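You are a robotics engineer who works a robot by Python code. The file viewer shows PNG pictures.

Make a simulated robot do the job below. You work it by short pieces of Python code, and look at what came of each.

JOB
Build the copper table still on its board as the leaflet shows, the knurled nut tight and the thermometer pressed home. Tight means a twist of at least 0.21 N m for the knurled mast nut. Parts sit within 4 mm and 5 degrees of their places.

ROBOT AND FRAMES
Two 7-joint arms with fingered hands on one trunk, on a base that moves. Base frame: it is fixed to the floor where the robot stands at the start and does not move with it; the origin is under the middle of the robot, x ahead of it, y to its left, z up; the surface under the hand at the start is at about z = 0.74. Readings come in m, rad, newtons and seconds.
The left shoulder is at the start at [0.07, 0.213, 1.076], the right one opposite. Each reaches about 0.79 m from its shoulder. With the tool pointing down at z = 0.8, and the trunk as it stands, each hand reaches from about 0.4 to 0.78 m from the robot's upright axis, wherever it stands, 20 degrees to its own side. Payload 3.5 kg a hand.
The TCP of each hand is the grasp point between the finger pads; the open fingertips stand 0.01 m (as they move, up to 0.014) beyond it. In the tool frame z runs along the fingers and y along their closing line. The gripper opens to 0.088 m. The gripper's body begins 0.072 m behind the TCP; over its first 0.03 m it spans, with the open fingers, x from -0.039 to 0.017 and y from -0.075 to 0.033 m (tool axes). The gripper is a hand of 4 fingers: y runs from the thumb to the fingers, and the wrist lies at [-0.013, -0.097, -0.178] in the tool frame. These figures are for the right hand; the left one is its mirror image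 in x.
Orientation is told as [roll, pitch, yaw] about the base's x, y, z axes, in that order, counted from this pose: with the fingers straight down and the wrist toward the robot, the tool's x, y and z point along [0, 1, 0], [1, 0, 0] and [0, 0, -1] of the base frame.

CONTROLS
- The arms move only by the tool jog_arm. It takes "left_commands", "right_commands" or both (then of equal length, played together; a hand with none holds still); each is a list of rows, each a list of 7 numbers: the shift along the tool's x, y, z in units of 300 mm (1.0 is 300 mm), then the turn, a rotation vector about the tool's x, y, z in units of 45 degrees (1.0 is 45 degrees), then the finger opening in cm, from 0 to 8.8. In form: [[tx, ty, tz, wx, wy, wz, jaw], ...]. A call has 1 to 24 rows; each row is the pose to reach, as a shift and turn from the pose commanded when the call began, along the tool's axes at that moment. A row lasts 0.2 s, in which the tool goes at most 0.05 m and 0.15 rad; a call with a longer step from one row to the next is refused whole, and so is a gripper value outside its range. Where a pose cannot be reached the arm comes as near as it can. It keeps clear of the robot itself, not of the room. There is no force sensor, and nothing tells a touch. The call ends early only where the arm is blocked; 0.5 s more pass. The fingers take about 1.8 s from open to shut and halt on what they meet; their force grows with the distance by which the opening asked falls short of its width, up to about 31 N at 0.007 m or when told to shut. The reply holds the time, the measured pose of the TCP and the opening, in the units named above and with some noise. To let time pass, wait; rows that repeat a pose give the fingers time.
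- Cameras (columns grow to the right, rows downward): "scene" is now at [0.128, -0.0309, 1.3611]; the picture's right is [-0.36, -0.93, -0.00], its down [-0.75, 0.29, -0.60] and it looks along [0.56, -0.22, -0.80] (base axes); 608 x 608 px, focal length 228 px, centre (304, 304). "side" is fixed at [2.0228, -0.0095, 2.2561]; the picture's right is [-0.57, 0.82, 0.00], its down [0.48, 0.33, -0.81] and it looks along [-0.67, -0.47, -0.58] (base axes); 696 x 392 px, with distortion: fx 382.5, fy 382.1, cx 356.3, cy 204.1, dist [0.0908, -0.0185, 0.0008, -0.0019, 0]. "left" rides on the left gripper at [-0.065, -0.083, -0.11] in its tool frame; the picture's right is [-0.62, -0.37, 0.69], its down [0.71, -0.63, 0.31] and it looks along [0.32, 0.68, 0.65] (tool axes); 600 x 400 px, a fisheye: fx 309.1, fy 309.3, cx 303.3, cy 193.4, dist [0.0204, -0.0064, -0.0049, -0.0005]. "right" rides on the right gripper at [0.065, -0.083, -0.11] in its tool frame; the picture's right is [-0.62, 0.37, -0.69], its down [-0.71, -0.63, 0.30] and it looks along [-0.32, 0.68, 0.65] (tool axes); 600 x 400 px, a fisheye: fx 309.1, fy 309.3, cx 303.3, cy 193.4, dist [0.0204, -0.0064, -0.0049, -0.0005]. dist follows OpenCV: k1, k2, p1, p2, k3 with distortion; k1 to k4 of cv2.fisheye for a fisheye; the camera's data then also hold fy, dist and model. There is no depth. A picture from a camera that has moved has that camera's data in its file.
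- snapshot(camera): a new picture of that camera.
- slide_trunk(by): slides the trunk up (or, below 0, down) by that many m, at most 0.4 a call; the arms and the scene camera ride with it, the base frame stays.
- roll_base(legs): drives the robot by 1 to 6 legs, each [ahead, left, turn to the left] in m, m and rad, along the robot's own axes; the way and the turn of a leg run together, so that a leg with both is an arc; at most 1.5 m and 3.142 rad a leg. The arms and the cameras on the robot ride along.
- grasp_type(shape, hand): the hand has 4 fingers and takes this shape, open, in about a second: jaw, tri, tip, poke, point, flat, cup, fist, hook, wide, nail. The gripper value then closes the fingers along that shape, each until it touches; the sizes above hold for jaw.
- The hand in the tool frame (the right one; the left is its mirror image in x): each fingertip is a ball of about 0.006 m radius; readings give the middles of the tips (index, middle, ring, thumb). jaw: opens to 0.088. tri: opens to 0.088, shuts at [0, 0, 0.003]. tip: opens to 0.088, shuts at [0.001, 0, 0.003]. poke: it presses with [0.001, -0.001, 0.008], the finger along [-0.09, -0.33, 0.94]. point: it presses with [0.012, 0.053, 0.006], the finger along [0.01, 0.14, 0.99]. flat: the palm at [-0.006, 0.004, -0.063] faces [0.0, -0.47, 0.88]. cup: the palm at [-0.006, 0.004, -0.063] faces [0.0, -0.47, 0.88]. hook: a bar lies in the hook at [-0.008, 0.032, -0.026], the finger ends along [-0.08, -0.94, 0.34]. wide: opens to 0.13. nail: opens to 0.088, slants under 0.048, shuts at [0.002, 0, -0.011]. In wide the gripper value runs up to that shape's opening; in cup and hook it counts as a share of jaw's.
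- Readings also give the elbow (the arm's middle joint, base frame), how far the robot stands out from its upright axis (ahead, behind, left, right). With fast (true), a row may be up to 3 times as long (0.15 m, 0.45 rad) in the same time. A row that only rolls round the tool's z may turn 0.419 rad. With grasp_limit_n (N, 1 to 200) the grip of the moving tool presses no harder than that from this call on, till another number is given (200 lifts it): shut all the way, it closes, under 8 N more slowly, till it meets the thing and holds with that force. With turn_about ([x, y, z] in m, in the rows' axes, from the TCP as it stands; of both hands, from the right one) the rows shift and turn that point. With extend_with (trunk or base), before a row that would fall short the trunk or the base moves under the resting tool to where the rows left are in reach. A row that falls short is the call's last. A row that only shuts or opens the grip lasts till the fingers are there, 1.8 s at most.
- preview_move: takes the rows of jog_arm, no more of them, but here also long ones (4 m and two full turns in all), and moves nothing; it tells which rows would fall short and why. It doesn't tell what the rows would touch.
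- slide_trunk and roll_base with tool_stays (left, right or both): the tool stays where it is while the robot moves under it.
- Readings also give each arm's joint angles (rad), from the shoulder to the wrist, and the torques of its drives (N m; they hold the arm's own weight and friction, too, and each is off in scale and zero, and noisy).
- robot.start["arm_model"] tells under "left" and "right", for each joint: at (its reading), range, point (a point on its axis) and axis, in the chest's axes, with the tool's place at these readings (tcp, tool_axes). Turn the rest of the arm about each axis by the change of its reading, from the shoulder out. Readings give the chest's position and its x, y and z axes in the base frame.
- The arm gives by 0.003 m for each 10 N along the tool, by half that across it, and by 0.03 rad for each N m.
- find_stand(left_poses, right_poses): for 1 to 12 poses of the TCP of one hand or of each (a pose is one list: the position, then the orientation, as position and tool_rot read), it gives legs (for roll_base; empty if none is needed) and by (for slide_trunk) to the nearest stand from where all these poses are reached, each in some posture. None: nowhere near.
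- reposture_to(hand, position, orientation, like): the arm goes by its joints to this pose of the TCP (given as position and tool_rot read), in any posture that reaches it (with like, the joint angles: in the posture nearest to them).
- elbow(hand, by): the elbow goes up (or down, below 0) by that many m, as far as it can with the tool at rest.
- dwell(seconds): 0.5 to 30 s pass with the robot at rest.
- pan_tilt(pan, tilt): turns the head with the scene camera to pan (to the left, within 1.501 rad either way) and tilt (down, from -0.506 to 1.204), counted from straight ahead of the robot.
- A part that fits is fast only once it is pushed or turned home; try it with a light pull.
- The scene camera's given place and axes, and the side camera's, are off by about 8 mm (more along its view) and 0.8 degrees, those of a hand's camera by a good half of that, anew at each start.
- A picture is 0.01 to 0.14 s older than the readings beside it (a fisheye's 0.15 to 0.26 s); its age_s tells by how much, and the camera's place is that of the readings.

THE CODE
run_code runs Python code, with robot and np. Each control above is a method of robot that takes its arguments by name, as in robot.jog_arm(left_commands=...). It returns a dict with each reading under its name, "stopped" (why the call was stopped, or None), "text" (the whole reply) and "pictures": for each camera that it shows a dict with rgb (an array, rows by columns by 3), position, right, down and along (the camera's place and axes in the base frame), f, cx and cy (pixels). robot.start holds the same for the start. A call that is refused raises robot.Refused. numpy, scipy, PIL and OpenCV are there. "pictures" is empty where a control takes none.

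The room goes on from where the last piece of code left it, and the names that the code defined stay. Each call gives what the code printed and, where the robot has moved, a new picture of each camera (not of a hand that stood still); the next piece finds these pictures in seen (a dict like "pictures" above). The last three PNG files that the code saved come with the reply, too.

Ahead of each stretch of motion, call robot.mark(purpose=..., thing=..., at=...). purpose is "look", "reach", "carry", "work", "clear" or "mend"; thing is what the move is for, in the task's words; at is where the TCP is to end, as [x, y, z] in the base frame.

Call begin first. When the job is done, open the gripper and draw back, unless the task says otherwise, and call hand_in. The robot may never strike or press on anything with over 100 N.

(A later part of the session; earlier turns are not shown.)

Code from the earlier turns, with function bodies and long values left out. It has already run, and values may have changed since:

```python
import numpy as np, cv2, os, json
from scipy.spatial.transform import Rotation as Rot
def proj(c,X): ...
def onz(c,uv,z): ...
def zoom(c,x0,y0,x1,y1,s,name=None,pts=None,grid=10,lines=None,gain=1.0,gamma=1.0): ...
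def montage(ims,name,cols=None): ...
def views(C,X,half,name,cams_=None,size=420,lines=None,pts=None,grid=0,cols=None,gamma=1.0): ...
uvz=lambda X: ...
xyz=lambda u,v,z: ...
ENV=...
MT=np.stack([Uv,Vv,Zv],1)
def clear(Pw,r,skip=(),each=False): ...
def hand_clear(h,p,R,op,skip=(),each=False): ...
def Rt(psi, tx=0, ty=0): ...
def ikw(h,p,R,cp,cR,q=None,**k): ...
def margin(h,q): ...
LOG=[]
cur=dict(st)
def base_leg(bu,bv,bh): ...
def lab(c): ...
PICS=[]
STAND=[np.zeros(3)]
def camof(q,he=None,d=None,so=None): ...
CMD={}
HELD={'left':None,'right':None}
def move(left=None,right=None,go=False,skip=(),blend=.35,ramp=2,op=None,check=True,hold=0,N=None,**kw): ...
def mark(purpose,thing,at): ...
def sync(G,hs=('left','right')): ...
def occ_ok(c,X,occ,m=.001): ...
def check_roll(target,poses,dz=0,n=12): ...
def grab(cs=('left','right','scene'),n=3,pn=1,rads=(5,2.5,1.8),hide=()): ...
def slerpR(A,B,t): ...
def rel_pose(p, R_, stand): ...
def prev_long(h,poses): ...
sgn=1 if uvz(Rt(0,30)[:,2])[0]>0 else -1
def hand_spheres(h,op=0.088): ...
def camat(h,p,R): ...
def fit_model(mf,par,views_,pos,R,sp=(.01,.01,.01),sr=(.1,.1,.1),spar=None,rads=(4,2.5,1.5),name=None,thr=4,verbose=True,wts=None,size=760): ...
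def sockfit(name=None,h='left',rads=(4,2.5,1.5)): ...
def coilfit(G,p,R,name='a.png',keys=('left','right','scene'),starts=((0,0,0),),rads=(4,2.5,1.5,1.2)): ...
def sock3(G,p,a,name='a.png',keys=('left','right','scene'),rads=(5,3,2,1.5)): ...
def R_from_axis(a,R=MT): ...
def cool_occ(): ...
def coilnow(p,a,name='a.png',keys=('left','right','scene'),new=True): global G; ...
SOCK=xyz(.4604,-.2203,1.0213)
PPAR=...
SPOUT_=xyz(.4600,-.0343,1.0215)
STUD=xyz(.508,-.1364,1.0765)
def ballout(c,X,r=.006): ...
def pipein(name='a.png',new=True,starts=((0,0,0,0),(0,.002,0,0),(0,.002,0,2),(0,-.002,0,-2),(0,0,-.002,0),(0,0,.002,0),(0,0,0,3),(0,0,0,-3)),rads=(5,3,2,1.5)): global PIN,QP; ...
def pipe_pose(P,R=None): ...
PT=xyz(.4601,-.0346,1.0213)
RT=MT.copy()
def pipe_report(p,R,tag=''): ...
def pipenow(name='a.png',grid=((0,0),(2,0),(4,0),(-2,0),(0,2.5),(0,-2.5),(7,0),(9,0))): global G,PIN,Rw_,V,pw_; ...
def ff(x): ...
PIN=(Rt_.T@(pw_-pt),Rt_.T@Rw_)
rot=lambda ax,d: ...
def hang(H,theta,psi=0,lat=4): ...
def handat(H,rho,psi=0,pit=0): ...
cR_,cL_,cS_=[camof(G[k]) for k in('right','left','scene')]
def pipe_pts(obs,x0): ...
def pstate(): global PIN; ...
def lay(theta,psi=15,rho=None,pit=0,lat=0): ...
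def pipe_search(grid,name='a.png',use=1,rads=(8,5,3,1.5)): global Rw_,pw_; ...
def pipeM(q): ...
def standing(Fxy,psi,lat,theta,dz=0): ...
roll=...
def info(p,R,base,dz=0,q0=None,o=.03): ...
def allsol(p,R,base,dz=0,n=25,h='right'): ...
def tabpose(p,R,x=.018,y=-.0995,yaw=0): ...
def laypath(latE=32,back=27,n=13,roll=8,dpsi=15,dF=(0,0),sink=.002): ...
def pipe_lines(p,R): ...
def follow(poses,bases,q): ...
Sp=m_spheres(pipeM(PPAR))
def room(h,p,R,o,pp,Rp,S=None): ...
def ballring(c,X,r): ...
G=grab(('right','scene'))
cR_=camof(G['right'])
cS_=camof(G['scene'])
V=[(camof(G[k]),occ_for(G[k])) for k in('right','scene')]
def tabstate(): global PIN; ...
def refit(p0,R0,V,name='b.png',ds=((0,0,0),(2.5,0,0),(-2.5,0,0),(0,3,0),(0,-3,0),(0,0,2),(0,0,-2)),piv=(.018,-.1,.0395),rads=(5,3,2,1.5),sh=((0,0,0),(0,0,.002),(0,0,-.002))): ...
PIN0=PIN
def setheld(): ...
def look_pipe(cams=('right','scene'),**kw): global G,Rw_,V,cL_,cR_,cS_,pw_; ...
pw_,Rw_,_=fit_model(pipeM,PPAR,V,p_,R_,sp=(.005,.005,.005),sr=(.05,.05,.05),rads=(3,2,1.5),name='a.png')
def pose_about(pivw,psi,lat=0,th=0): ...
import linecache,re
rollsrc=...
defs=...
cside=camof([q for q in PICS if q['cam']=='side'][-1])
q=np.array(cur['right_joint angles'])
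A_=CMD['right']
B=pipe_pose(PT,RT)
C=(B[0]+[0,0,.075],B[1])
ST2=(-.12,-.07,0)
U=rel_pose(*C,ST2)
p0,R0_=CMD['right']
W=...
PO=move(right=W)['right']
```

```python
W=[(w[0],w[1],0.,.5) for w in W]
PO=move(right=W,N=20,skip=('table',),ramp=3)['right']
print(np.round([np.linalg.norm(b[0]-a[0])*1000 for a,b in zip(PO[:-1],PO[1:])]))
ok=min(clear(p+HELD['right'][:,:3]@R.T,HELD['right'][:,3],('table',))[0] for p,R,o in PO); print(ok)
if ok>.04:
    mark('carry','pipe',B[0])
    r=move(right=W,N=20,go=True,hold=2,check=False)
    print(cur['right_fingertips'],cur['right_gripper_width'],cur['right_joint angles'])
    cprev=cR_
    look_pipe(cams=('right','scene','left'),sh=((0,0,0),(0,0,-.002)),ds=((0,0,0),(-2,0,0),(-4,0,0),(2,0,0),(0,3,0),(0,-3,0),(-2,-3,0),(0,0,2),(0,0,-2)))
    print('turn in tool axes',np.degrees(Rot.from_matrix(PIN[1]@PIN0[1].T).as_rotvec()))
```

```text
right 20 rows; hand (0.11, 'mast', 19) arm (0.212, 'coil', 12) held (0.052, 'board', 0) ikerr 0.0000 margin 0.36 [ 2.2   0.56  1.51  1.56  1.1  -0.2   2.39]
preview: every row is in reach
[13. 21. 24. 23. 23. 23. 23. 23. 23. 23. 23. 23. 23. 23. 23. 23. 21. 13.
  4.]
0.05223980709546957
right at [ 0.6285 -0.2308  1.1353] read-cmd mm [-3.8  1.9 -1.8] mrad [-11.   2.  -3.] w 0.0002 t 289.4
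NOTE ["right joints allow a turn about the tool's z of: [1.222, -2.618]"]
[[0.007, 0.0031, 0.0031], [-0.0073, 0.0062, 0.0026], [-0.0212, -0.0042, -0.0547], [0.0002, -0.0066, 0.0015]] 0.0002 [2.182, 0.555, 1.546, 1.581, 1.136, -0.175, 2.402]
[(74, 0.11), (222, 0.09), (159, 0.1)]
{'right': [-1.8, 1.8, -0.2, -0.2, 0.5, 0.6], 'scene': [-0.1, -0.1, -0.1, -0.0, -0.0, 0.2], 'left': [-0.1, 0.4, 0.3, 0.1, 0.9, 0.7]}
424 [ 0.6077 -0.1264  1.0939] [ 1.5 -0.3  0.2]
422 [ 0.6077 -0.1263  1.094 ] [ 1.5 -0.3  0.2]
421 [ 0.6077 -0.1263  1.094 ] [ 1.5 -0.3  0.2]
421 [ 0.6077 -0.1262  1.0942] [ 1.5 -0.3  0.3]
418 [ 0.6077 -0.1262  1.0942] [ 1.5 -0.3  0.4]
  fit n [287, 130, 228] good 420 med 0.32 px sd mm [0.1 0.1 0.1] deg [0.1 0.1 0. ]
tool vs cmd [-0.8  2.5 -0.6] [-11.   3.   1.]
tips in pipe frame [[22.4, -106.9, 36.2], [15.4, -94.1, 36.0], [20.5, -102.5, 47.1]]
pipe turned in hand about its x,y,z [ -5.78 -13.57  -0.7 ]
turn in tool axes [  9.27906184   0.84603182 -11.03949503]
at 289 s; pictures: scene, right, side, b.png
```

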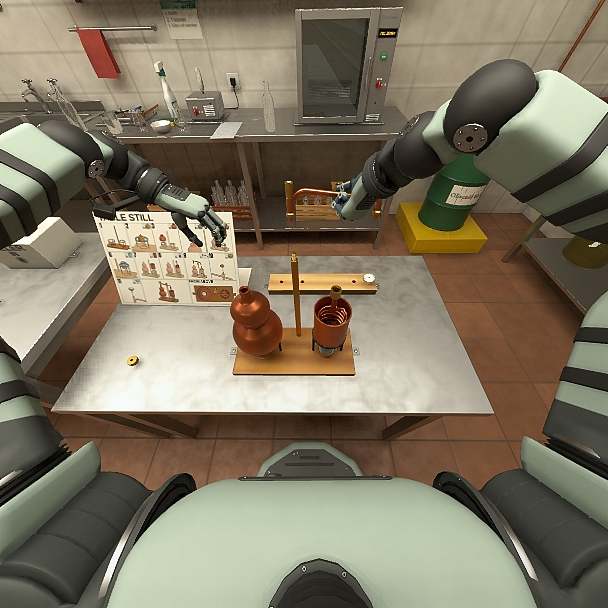

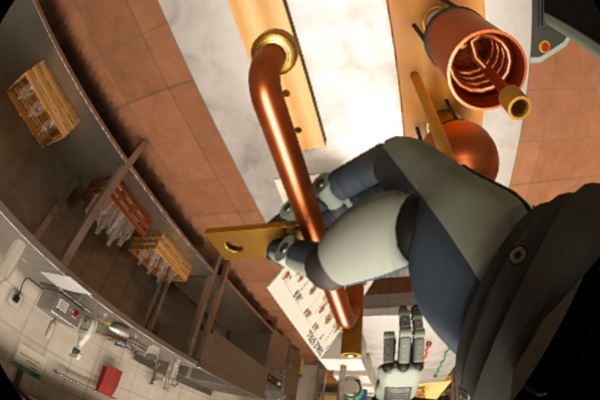

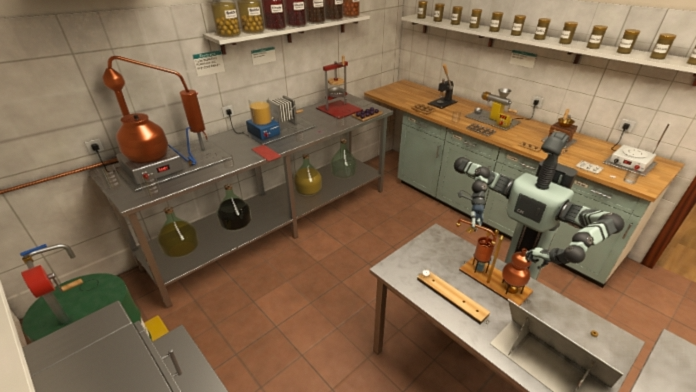

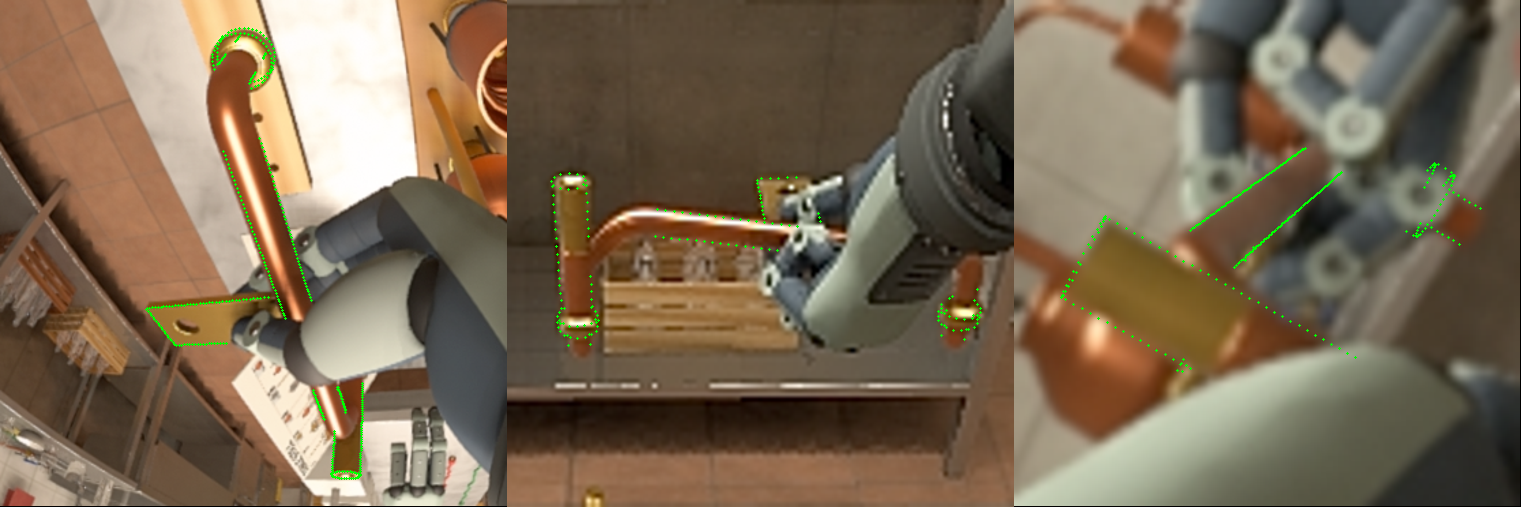

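```python
def ringw(X,r,n=40):
    t=np.linspace(0,2*np.pi,n+1); return X+r*(np.cos(t)[:,None]*MT[:,0]+np.sin(t)[:,None]*MT[:,1])
Cs=[camof(G[k]) for k in('right','left','scene')]
ims=views(Cs,SOCK,.022,None,size=480,lines=[ringw(SOCK,.0065),ringw(SOCK,.0105)],gamma=.7)+views(Cs[1:],SPOUT_,.022,None,size=480,lines=[ringw(SPOUT_,.0065),ringw(SPOUT_,.0105)],gamma=.7)+views(Cs[1:2],STUD,.022,None,size=480,lines=[ringw(STUD,.004),ringw(STUD-[0,0,.019],.0072)],gamma=.7)
montage(ims,'a.png',3)
```

```text
at 289 s; pictures: a.png
```

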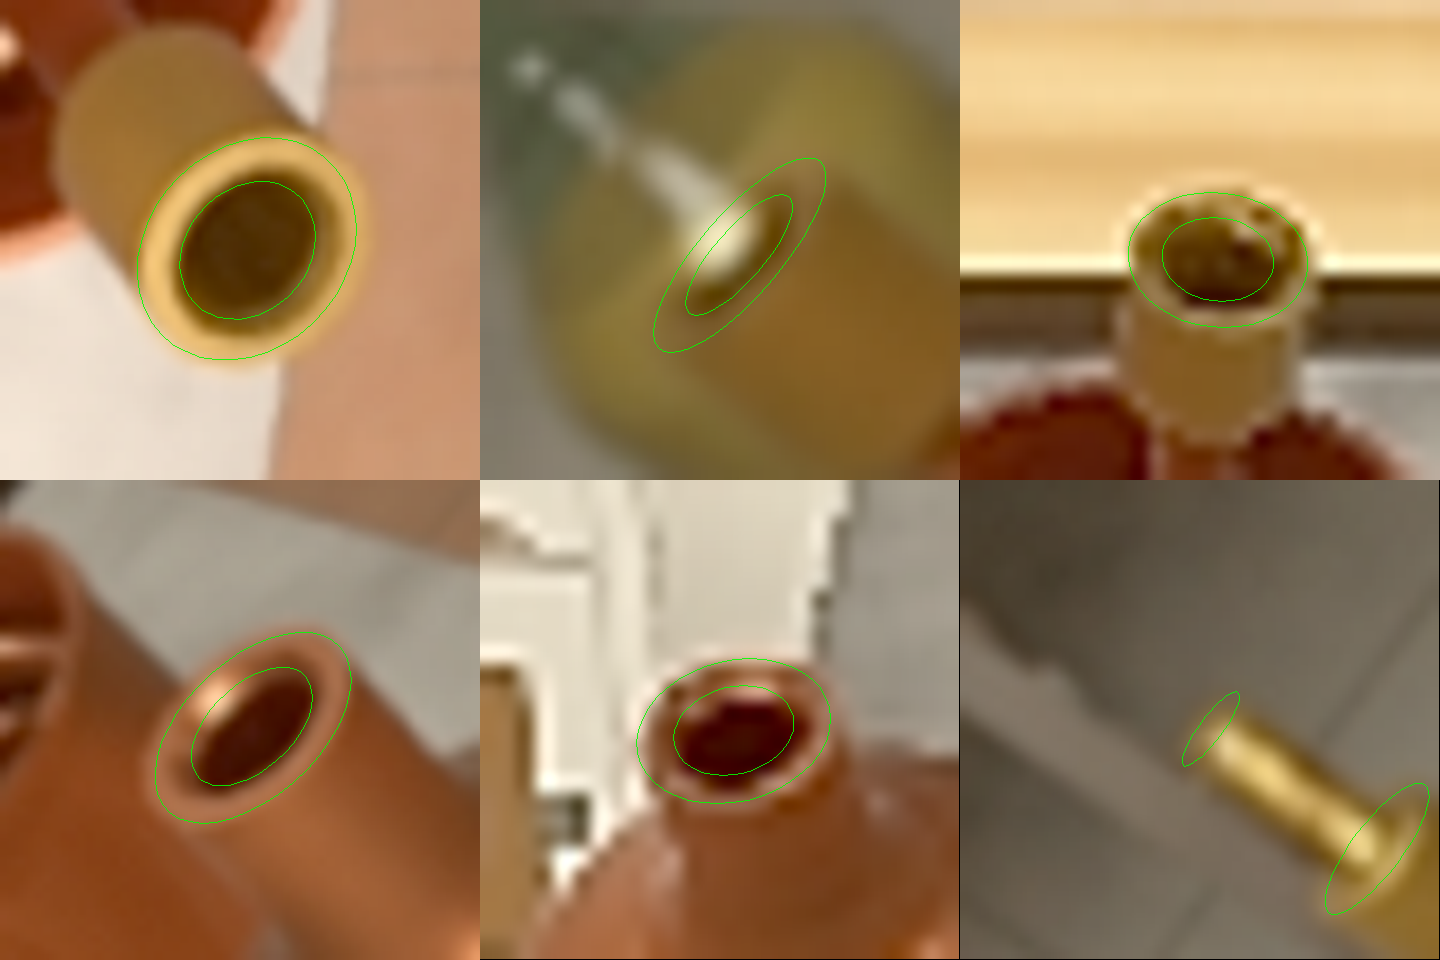

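```python
sync(G,('right',))
check_roll(ST2,{'right':CMD['right'],'left':CMD['left']})
mark('carry','pipe',C[0])
r=roll(ST2)
print(cur['right_fingertips'],cur['right_gripper_width'])
G=grab(('right','scene','left'),pn=3,rads=(8,5,2.5,1.8))
```

```text
sync right [-0.8  2.5 -0.6] [-11.   3.   1.]
right roll min [(0.031, 'mast', 'hand', np.float64(0.73)), (0.031, 'mast', 'hand', np.float64(0.82))] ends at [ 0.483 -0.133  1.135] ik 0.0
left roll min [(0.094, 'head', 'hand', np.float64(0.27)), (0.094, 'head', 'hand', np.float64(0.18))] ends at [0.417 0.145 1.062] ik 0.0
base [-0.1158 -0.0694  1.0779] 0.02 [-0.1295, -0.0461, -0.2] t 291.5 {'left': [0.417, 0.143, 1.062], 'right': [0.482, -0.135, 1.132]}
[]
[[0.007, 0.0031, 0.0031], [-0.0073, 0.0062, 0.0026], [-0.0212, -0.0042, -0.0547], [0.0002, -0.0066, 0.0015]] 0.0006
[(104, 0.05), (205, 0.1), (115, 0.08)]
{'right': [-0.4, 2.5, -1.3, -1.1, 0.9, -1.6], 'scene': [0.2, 0.3, -0.5, -0.1, -0.1, 0.0], 'left': [0.3, -1.9, -0.9, -0.3, -0.5, 1.5]}
at 291 s; pictures: scene, right, left, side
```

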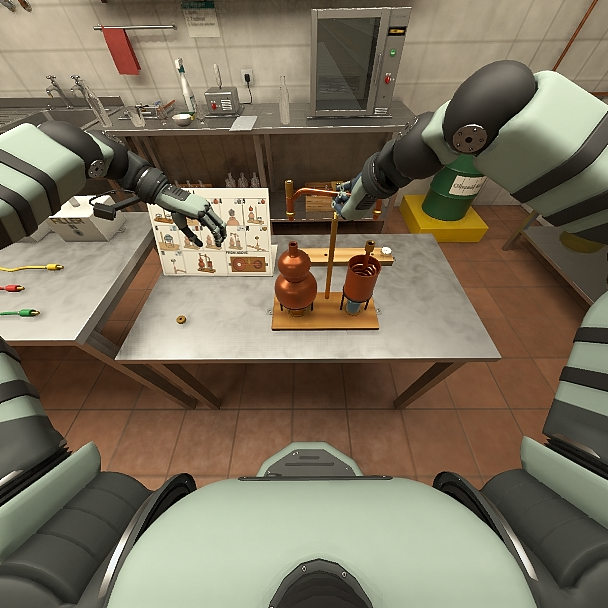

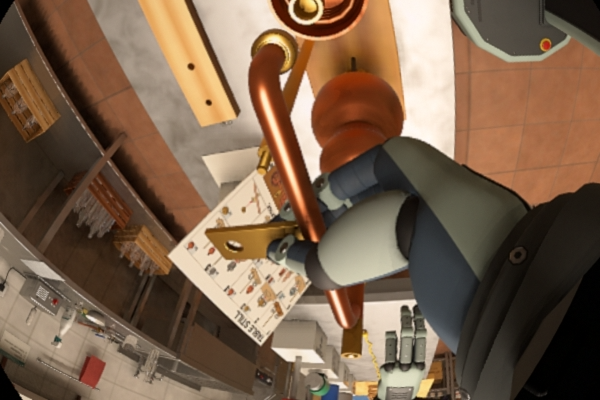

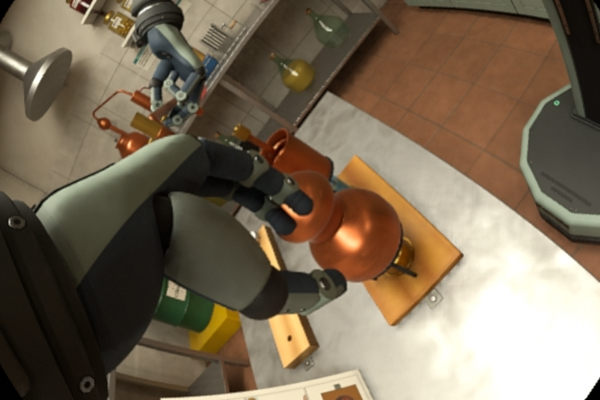

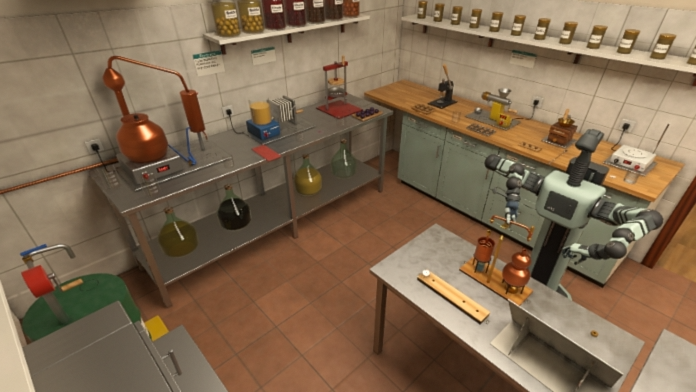

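```python
look_pipe(cams=('right','scene','left'),sh=((0,0,0),),ds=((0,0,0),(-1,0,0),(1,0,0),(0,0,1),(0,0,-1)))
pipe_report(pw_,Rw_)
cp=np.array(cur['chest position']); cRr=np.array(cur['chest axes']).T; ql=np.array(cur['left_joint angles']); pl,Rl=CMD['left']
HOV=pipe_pose(PT+[0,0,.026],RT); Sr=hand_spheres('right',.004); Sr=np.c_[HOV[0]+Sr[:,:3]@HOV[1].T,Sr[:,3]]
Spw=np.c_[PT+[0,0,.026]+Sp[:,:3]@RT.T,Sp[:,3]]
tg=np.array([SPOUT_+MT@[.013,.0,0],SPOUT_+MT@[-.013,0,0],SPOUT_+[0,0,.03],STUD+MT@[.008,0,0],STUD+MT@[-.008,0,0],STUD+[0,0,.014],STUD-[0,0,.02]])
out=[]
for u in(.44,.47,.50,.53):
 for v in(.06,.10,.14):
  for z in(.99,1.02,1.05):
   for psi in(-95,-80,-65,-50):
    for pit in(10,20,30,40):
        p=xyz(u,v,z); R=Rt(psi,pit*sgn); c=camat('left',p,R); U_=proj(c,tg)
        if U_[:,1].min()<15 or U_[:,0].max()>560 or U_[:,0].min()<40: continue
        S=hand_spheres('left',.034); S=np.c_[p+S[:,:3]@R.T,S[:,3]*1.15]
        if not occ_ok(c,tg,S[:-7]).all() or not occ_ok(c,tg[3:],np.r_[Sr,Spw],0).all(): continue
        out.append((np.linalg.norm(p-pl)+.15*np.linalg.norm(Rot.from_matrix(R@Rl.T).as_rotvec())+.5*np.linalg.norm(c['position']-STUD),u,v,z,psi,pit))
out.sort(); n=0
for o in out:
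    p=xyz(*o[1:4]); R=Rt(o[4],o[5]*sgn); q,e=ikw('left',p,R,cp,cRr,ql,it=40,center=.01)
    if e<.001 and margin('left',q)>.15 and q[3]>.6:
        print(np.round(o,3),'margin %.2f'%margin('left',q),np.round(q,1),'cam',np.round(uvz(camat('left',p,R)['position']),3),np.round(hand_clear('left',p,R,.034)[0],3)); n+=1
        if n>12: break
```

```text
[(104, 0.08), (205, 0.1), (115, 0.09)]
{'right': [-0.3, 2.4, -1.2, -1.1, 0.6, -1.4], 'scene': [0.2, 0.3, -0.6, -0.1, -0.1, 0.0], 'left': [-0.0, -1.6, -0.9, -0.1, -0.3, 1.1]}
394 [ 0.462  -0.0318  1.095 ] [ 0.8 -0.6  0.1]
393 [ 0.4619 -0.0318  1.095 ] [ 0.8 -0.6  0.1]
393 [ 0.462  -0.0318  1.095 ] [ 0.8 -0.6  0.1]
393 [ 0.4619 -0.0318  1.095 ] [ 0.8 -0.6  0.1]
309 [ 0.4635 -0.0321  1.0951] [-0.  -2.8  0.6]
  fit n [278, 132, 218] good 391 med 0.34 px sd mm [0.1 0.1 0.1] deg [0.1 0.1 0. ]
tool vs cmd [-1.6  1.1  3.6] [-0. -1.  3.]
tips in pipe frame [[22.5, -106.8, 36.2], [15.5, -94.0, 36.1], [20.6, -102.5, 47.2]]
pipe turned in hand about its x,y,z [ -6.07 -13.64  -0.56]
 left stub tip-spout [ 2.1  2.5 62. ] right stub tip-socket [ 4.2  3.2 61.8] hole-stud [ 2.9  3.2 56.8] turn [ 0.13 -0.59  0.77]
[  0.251   0.47    0.1     1.05  -95.     10.   ] margin 0.50 [ 2.1  0.4  0.8  0.8  0.4 -1.5 -1.9] cam [0.416 0.207 1.142] 0.092
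[  0.255   0.47    0.14    1.05  -95.     10.   ] margin 0.41 [ 2.1  0.4  0.7  0.7  0.3 -1.6 -1.9] cam [0.416 0.247 1.142] 0.124
[  0.26   0.47   0.1    1.02 -95.    10.  ] margin 0.57 [ 2.1  0.4  0.8  0.8  0.4 -1.4 -1.9] cam [0.416 0.207 1.112] 0.074
[  0.267   0.47    0.14    1.02  -95.     10.   ] margin 0.48 [ 2.1  0.5  0.7  0.8  0.3 -1.5 -1.9] cam [0.416 0.247 1.112] 0.11
[  0.279   0.47    0.1     0.99  -95.     10.   ] margin 0.64 [ 2.   0.4  0.8  0.9  0.4 -1.4 -2. ] cam [0.416 0.207 1.082] 0.063
[ 2.82e-01  4.70e-01  6.00e-02  9.90e-01 -9.50e+01  1.00e+01] margin 0.72 [ 2.   0.4  0.9  0.9  0.4 -1.3 -1.9] cam [0.416 0.167 1.082] 0.025
[  0.285   0.47    0.14    1.05  -95.     20.   ] margin 0.38 [ 2.   0.5  0.9  0.7  0.3 -1.6 -1.9] cam [0.418 0.262 1.122] 0.126
[  0.288   0.47    0.14    0.99  -95.     10.   ] margin 0.55 [ 2.   0.5  0.7  0.8  0.4 -1.5 -2. ] cam [0.416 0.247 1.082] 0.102
[  0.29   0.47   0.14   1.05 -80.    10.  ] margin 0.76 [ 2.2  0.6  0.8  1.   0.6 -1.3 -1.8] cam [0.39  0.23  1.142] 0.123
[  0.29   0.47   0.1    1.02 -95.    20.  ] margin 0.55 [ 2.   0.5  1.   0.8  0.4 -1.5 -1.9] cam [0.418 0.222 1.092] 0.077
[  0.297   0.47    0.14    1.02  -95.     20.   ] margin 0.44 [ 2.   0.5  0.9  0.7  0.3 -1.6 -1.9] cam [0.418 0.262 1.092] 0.112
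[  0.301   0.47    0.14    1.02  -80.     10.   ] margin 0.81 [ 2.2  0.6  0.9  1.   0.5 -1.2 -1.9] cam [0.39  0.23  1.112] 0.11
[  0.303   0.47    0.14    1.05  -80.     20.   ] margin 0.78 [ 2.1  0.7  1.   1.   0.5 -1.2 -1.8] cam [0.388 0.244 1.122] 0.126
at 291 s; pictures: b.png
```

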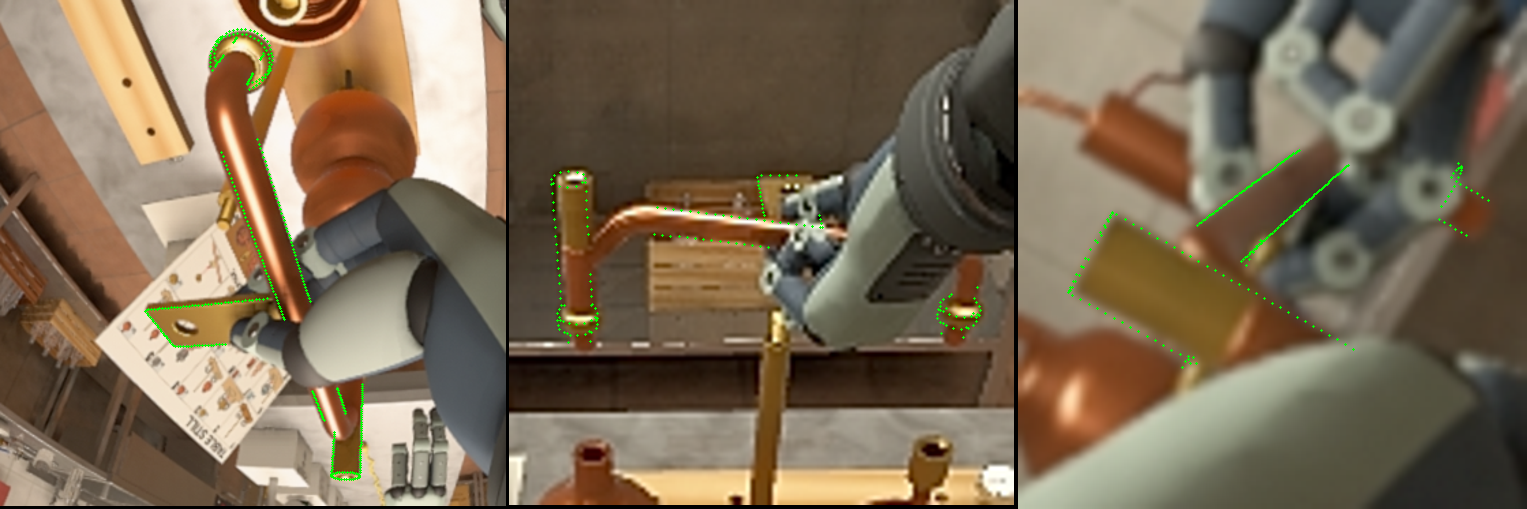

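```python
sync(G)
HOV=pipe_pose(PT+[0,0,.0247],RT); LV=(xyz(.478,.09,1.025),Rt(-95,10*sgn))
move(left=[(LV[0],LV[1],.034)],right=[(HOV[0],HOV[1],0.)],N=7)
mark('carry','pipe',B[0])
r=move(left=[(LV[0],LV[1],.034)],right=[(HOV[0],HOV[1],0.)],N=7,go=True,hold=2,check=False)
print(cur['right_fingertips'],cur['right_gripper_width'],cur['right_joint angles'])
look_pipe(cams=('right','scene','left'),sh=((0,0,0),),ds=((0,0,0),(-1,0,0),(1,0,0),(0,0,1),(0,0,-1)))
pipe_report(pw_,Rw_)
```

```text
sync left [-1.4  0.5 -0. ] [ 2. -4.  0.]
sync right [-1.6  1.1  3.6] [-0. -1.  3.]
left 7 rows; hand (0.069, 'head', 6) arm (0.254, 'head', 6) held (9.0,) ikerr 0.0000 margin 0.54 [ 2.06  0.37  0.81  0.76  0.38 -1.46 -1.89]
right 7 rows; hand (0.017, 'mast', 6) arm (0.186, 'coil', 6) held (0.007, 'mast', 6) ikerr 0.0000 margin 0.33 [ 2.11  0.6   1.51  1.69  1.07 -0.08  2.45]
preview: every row is in reach
left at [0.478 0.09  1.025] read-cmd mm [ 0.7 -0.5  1.1] mrad [-2.  1. -1.] w 0.0344 t 294.3
right at [ 0.4777 -0.1369  1.0871] read-cmd mm [ 0.9 -2.2 -4.8] mrad [ 0. -1. -0.] w 0.0 t 294.3
NOTE ["left joints allow a turn about the tool's z of: [0.175, -2.793]", "right joints allow a turn about the tool's z of: [1.396, -2.094]"]
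[[0.0069, 0.0032, 0.003], [-0.0086, 0.004, 0.0013], [-0.0212, -0.0042, -0.0547], [0.0014, -0.0071, 0.0015]] 0.0 [2.1, 0.611, 1.518, 1.714, 1.075, -0.066, 2.454]
[(112, 0.07), (177, 0.1), (117, 0.11)]
{'right': [-1.9, 0.6, 0.1, -0.6, 0.6, -0.6], 'scene': [0.4, 0.3, -0.3, -0.1, -0.2, 0.0], 'left': [-0.4, 0.2, 0.1, -0.4, 0.8, -0.0]}
260 [ 0.4583 -0.0352  1.0433] [0.9 1.8 0.6]
260 [ 0.4599 -0.0344  1.0442] [0.2 2.4 0.8]
253 [ 0.4586 -0.0351  1.0433] [0.8 1.6 0.6]
228 [ 0.4583 -0.0367  1.0427] [1.  1.7 0.4]
205 [ 0.4575 -0.0354  1.0454] [1.1 2.  1.4]
  fit n [193, 94, 277] good 260 med 0.58 px sd mm [0.1 0.1 0.1] deg [0.1 0.1 0. ]
tool vs cmd [ 1.2 -2.3 -2. ] [1. 1. 3.]
tips in pipe frame [[22.4, -108.5, 38.7], [14.5, -95.2, 40.8], [21.0, -105.2, 49.9]]
pipe turned in hand about its x,y,z [ -5.6  -11.85   0.14]
 left stub tip-spout [-2.1 -0.7 10.4] right stub tip-socket [0.4 0.  8.6] hole-stud [ 1.1 -0.3  2.2] turn [0.62 1.82 0.91]
at 294 s; pictures: scene, right, left, side, b.png
```

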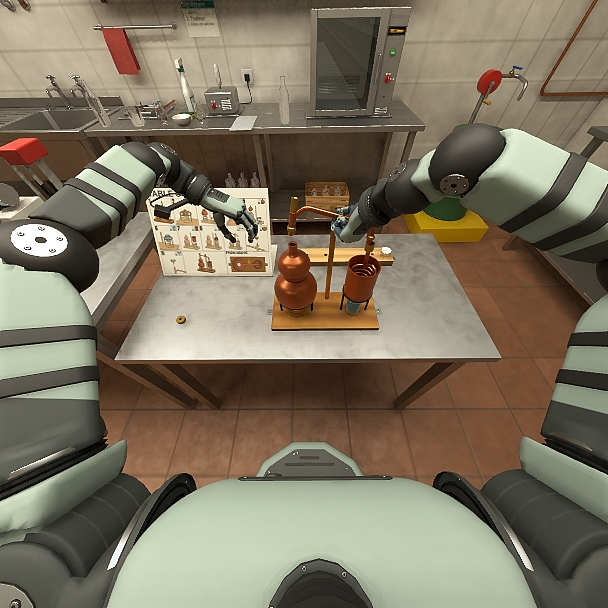

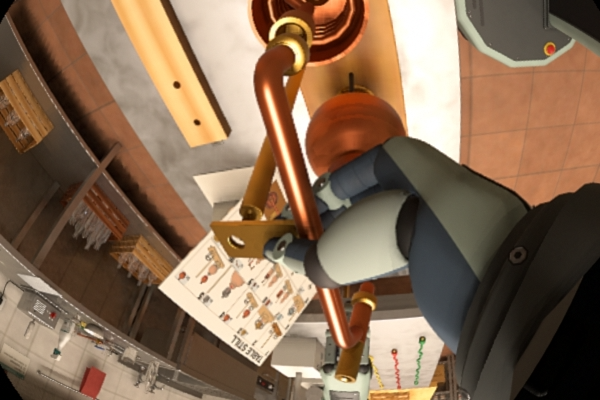

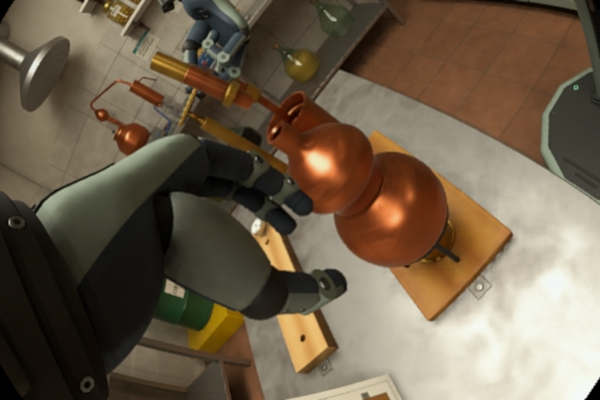

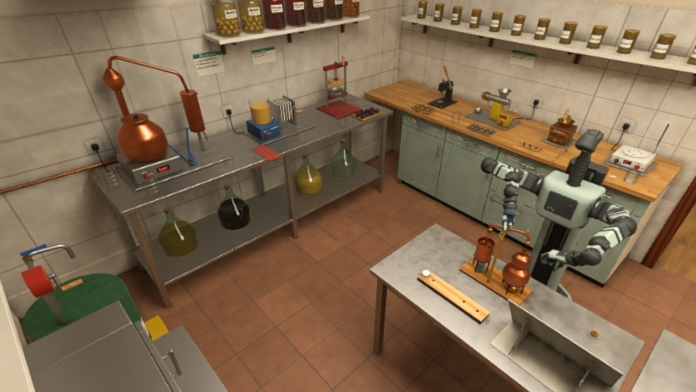

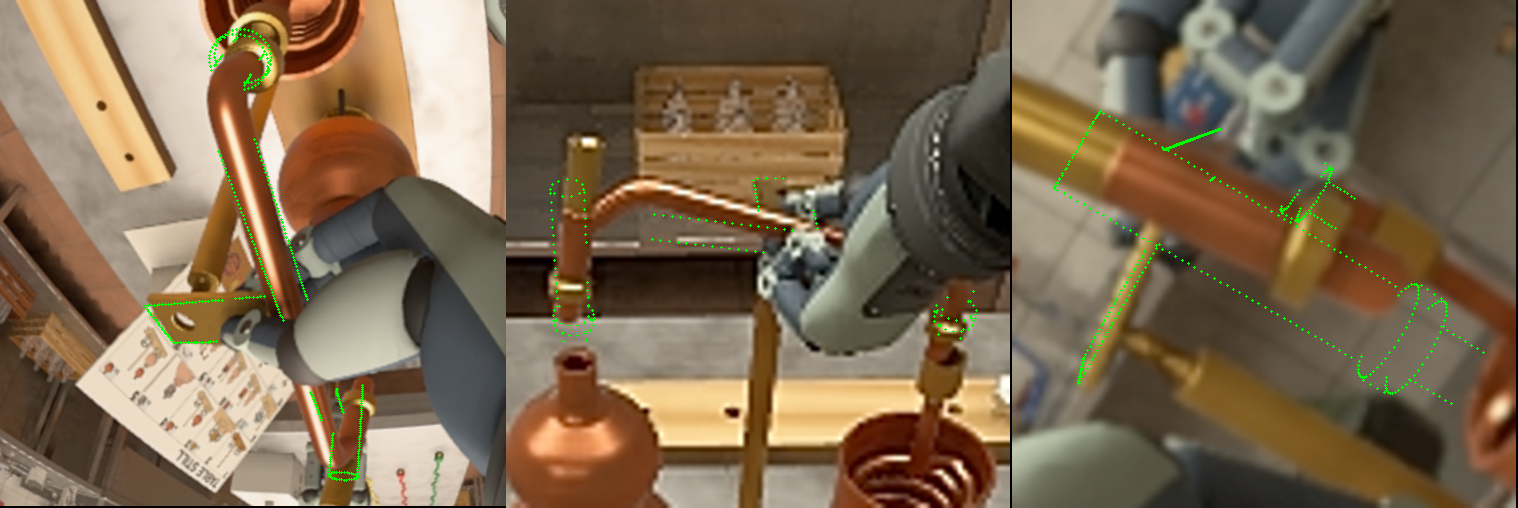

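```python
print(LOG[-1]['text'])
zoom(cL_,140,30,320,170,8,'a.png',grid=10,gamma=.7)
zoom(cR_,190,0,420,400,3.6,'b.png',grid=20,gamma=.7)
zoom(cS_,280,190,385,265,13,'c.png',grid=5,gamma=.7)
```

```text
t: 294.3
left_position: [0.4869, -0.0077, 1.0261]
left_tool_rot: [-0.001, -0.177, -1.86]
left_gripper_width: 0.0344
left_shape: tri
left_fingertips: [[-0.0075, 0.0235, 0.0034], [0.0086, 0.0233, 0.0026], [0.0219, -0.0057, -0.0474], [0.0001, -0.0236, 0.0021]]
left_joint angles: [2.068, 0.387, 0.806, 0.784, 0.394, -1.459, -1.906]
left_joint torques: [16.34, -2.38, 2.98, -4.29, -0.43, -0.48, 0.14]
left_elbow: [0.2492, 0.1875, 1.1971]
right_position: [0.4413, -0.2317, 1.0823]
right_tool_rot: [-0.862, 1.311, 2.525]
right_gripper_width: 0.0
right_shape: tri
right_fingertips: [[0.0069, 0.0032, 0.003], [-0.0086, 0.004, 0.0013], [-0.0212, -0.0042, -0.0547], [0.0014, -0.0071, 0.0015]]
right_joint angles: [2.1, 0.611, 1.518, 1.714, 1.075, -0.066, 2.454]
right_joint torques: [14.92, -0.88, 7.01, -2.58, -1.2, 0.42, 0.03]
right_elbow: [0.0864, -0.4571, 1.2071]
left joints allow a turn about the tool's z of: [0.175, -2.793]
right joints allow a turn about the tool's z of: [1.396, -2.094]
trunk travel left (down, up): [-0.641, 0.199]
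robot x, y, heading: [-0.1295, -0.0462, -0.2]
stands out: [0.668, 0.265, 0.377, 0.422]
chest position: [-0.1271, -0.0452, 1.0779]
chest axes: [[0.9799, -0.1993, -0.004], [0.1993, 0.9799, -0.0002], [0.004, -0.0006, 1.0]]
head pan, tilt: [-0.002, 0.925]
at 294 s; pictures: a.png, b.png, c.png
```

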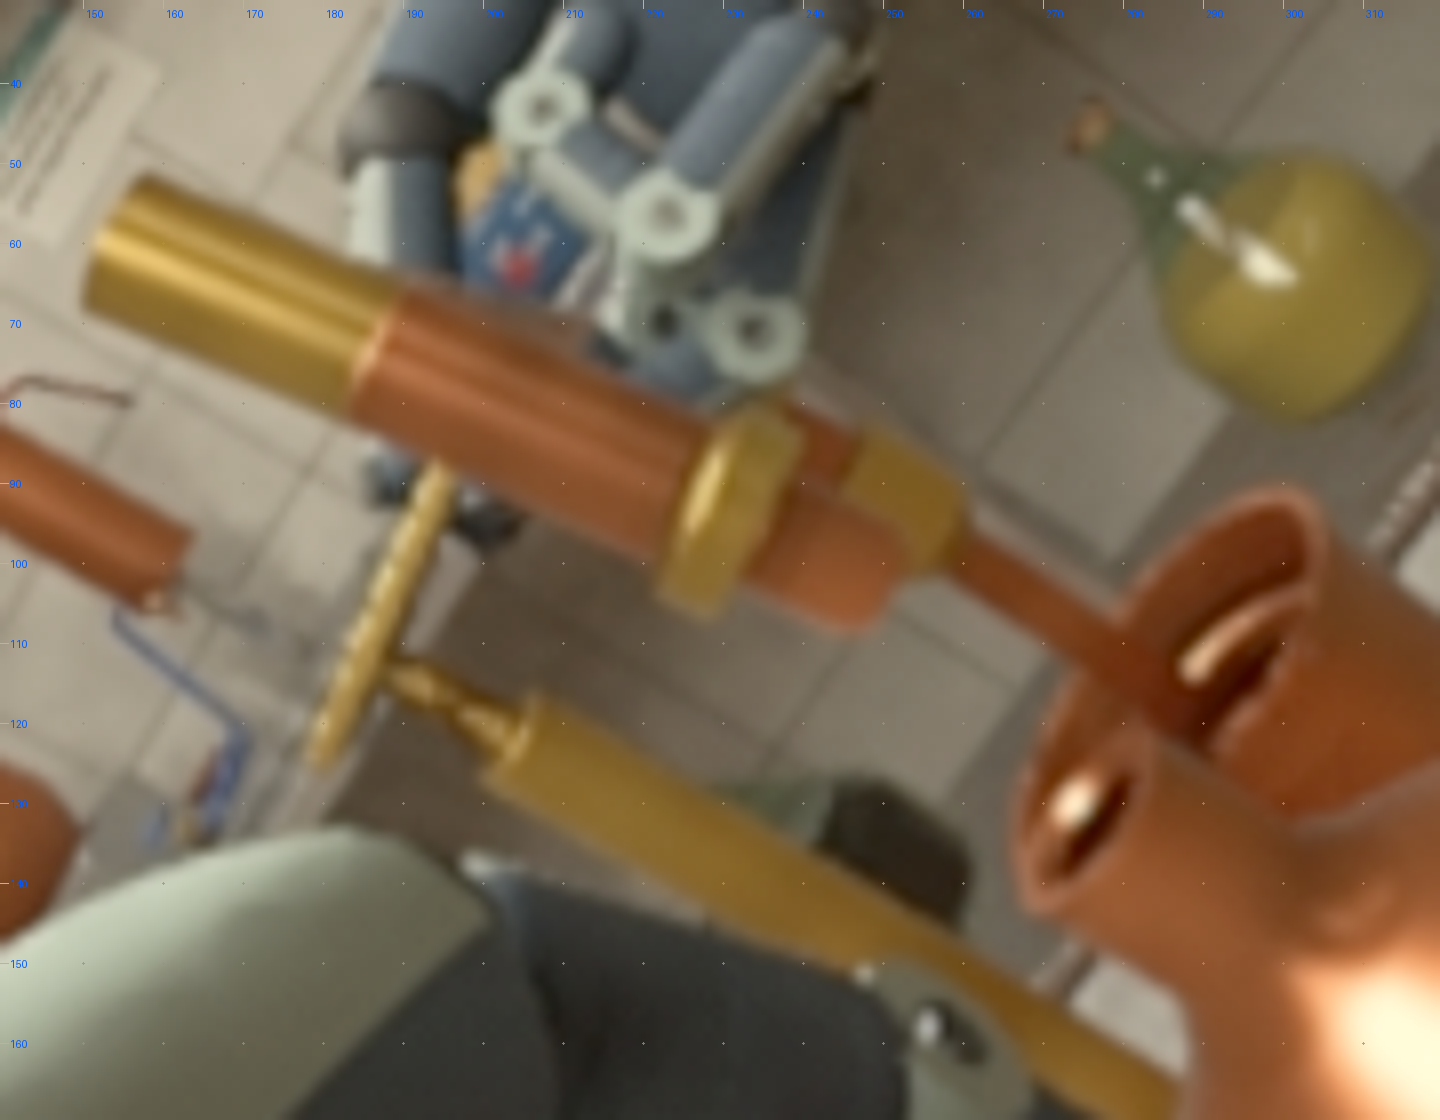

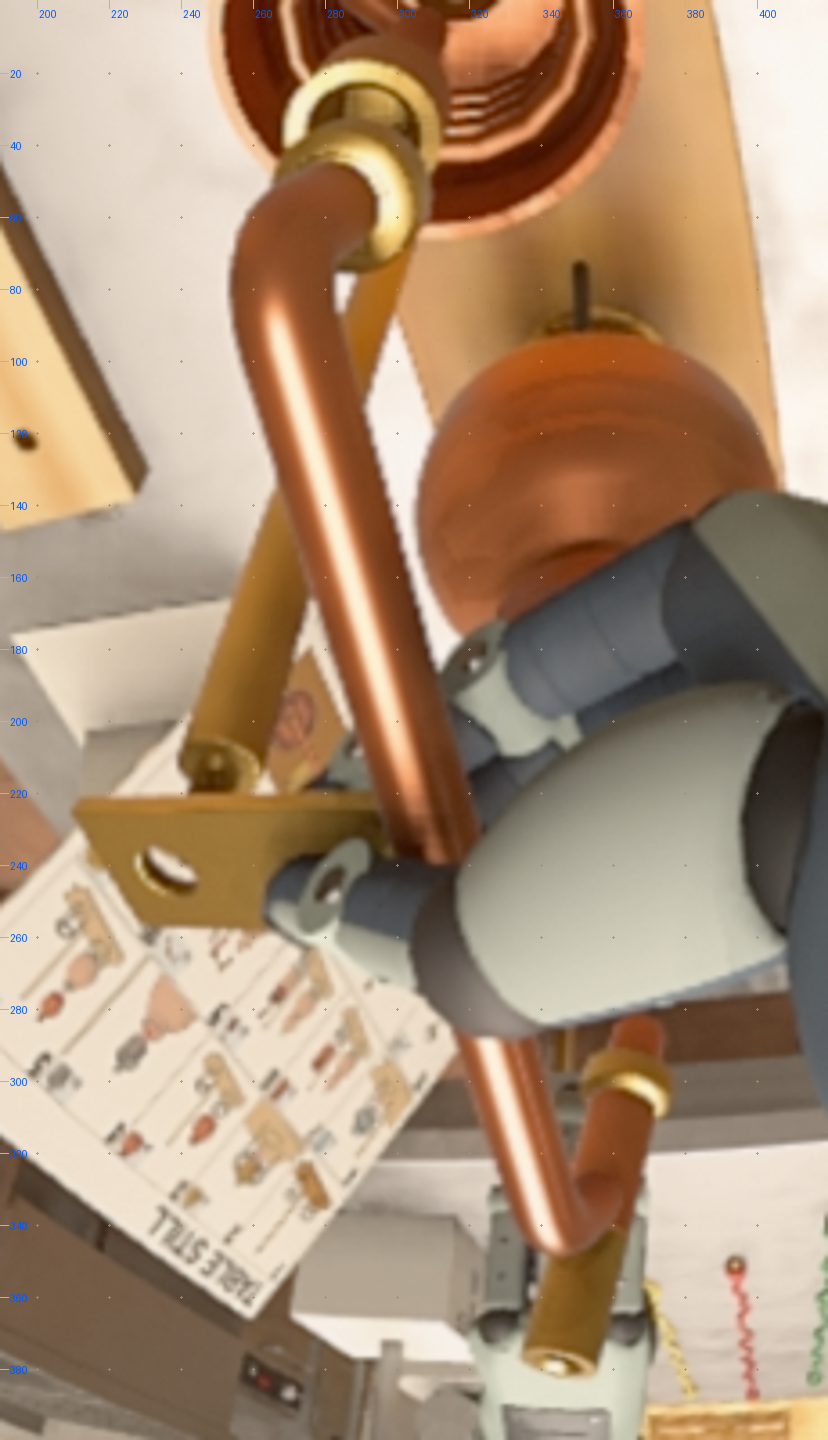

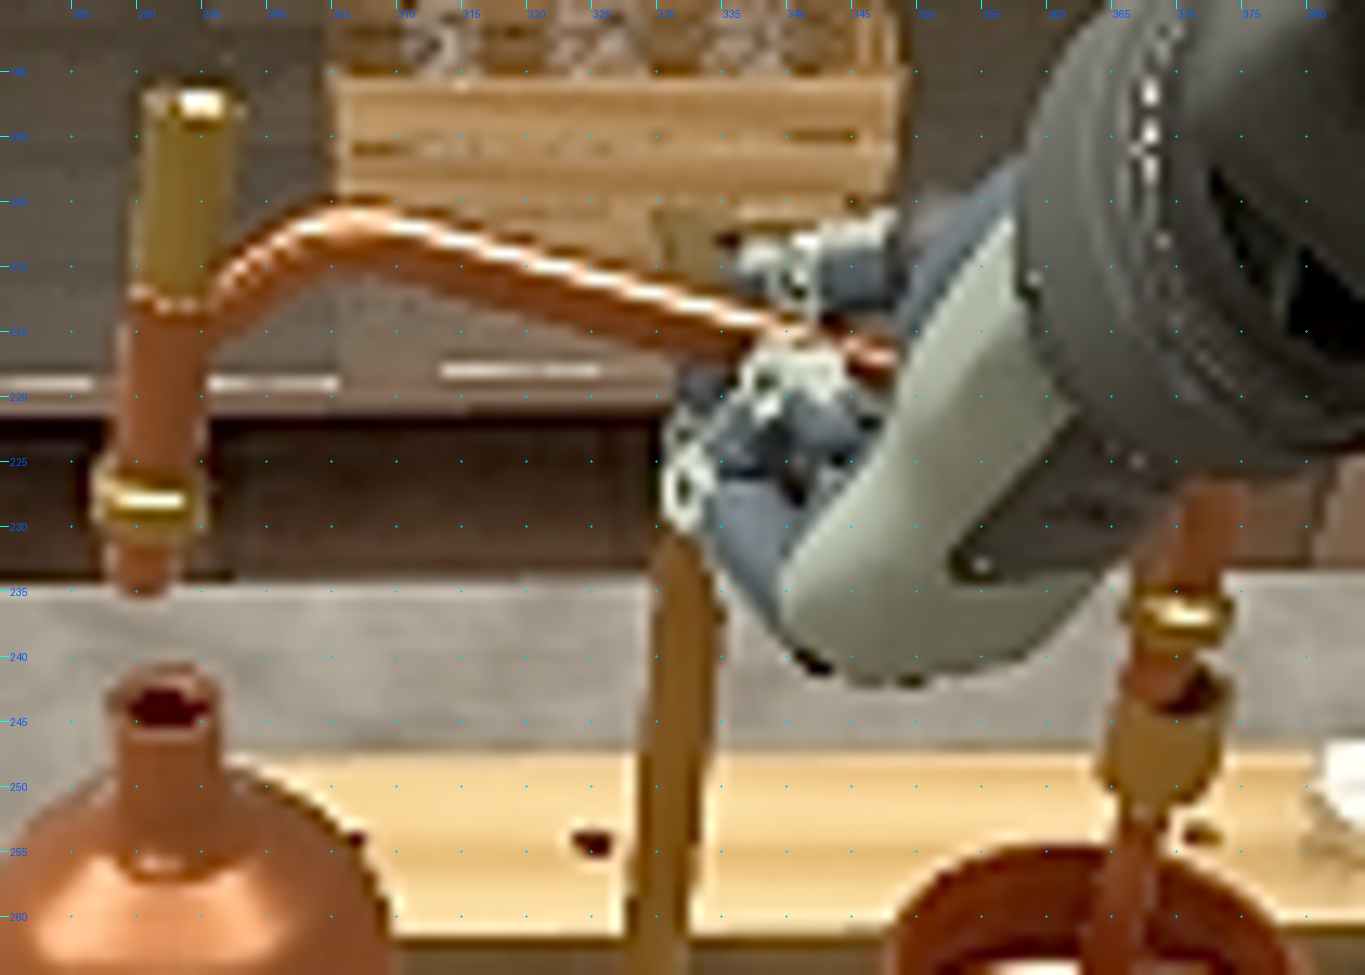

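```python
obs=[(cL_,(0,0,.0696),(154,60)),(cL_,(0,0,.0035),(230.5,93)),(cL_,(0,0,-.0125),(250,103.5)),(cL_,(.0604,-.089,.0395),(179.5,125.3)),
 (cR_,(0,-.1853,.0035),(287,53.5)),(cR_,(.048,-.102,.0415),(236,241.8)),(cR_,(.0604,-.115,.0415),(210.5,225)),(cR_,(.0604,-.089,.0415),(230.5,257)),(cR_,(0,0,.0035),(364,300.5)),(cR_,(0,0,.0696),(345,378.5)),
 (cS_,(0,0,.0696),(294.3,197.3)),(cS_,(0,0,.0035),(291,228)),(cS_,(0,-.1853,.0035),(370.3,236.8))]
p_,R_=pipe_pts(obs,np.r_[pw_,Rot.from_matrix(MT.T@Rw_).as_rotvec()])
pipe_report(p_,R_,'pts')
pw_,Rw_,_=fit_model(pipeM,PPAR,V,p_,R_,sp=(.005,.005,.005),sr=(.05,.05,.05),rads=(2.5,2,1.5),name='a.png')
pipe_report(pw_,Rw_,'edges'); tabstate(); setheld()
print('turn in tool axes',np.degrees(Rot.from_matrix(PIN[1]@PIN0[1].T).as_rotvec()))
Cs=[cR_,cL_,cS_]
ims=views(Cs,SOCK,.022,None,size=480,lines=[ringw(SOCK,.0065),ringw(SOCK,.0105)],gamma=.7)+views(Cs[1:2],SPOUT_,.022,None,size=480,lines=[ringw(SPOUT_,.0065),ringw(SPOUT_,.0105)],gamma=.7)+views(Cs[:2],STUD,.022,None,size=480,lines=[ringw(STUD,.004),ringw(STUD-[0,0,.019],.0072)],gamma=.7)
montage(ims,'b.png',3)
```

```text
[-0.3 -1.3  1.7  0.8  1.3 -0.7 -0.2 -0.   0.6  0.2  0.1  0.1 -1.1 -0.4
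 -1.6  0.   0.1  0.5 -0.6  0.2 -0.2 -0.5 -0.6 -0.3 -0.9  0.4]
pts left stub tip-spout [-9.1  3.5 32.9] right stub tip-socket [-3.2  7.2  0.8] hole-stud [ 1.3 -0.2  1.5] turn [9.88 8.54 2.71]
  fit n [393, 135, 418] good 467 med 0.51 px sd mm [0.1 0.1 0.1] deg [0.  0.1 0. ]
edges left stub tip-spout [-8.6  3.2 33.6] right stub tip-socket [-2.5  7.   0.6] hole-stud [ 1.9 -0.6  1.6] turn [10.14  8.53  2.78]
tool vs cmd [ 1.2 -2.3 -2. ] [1. 1. 3.]
tips in pipe frame [[21.4, -107.3, 37.1], [13.8, -93.7, 36.1], [18.8, -102.1, 47.4]]
pipe turned in hand about its x,y,z [ 3.69 -5.08  2.77]
turn in tool axes [ 5.57818976 -2.6813874   1.1135993 ]
at 294 s; pictures: a.png, b.png
```

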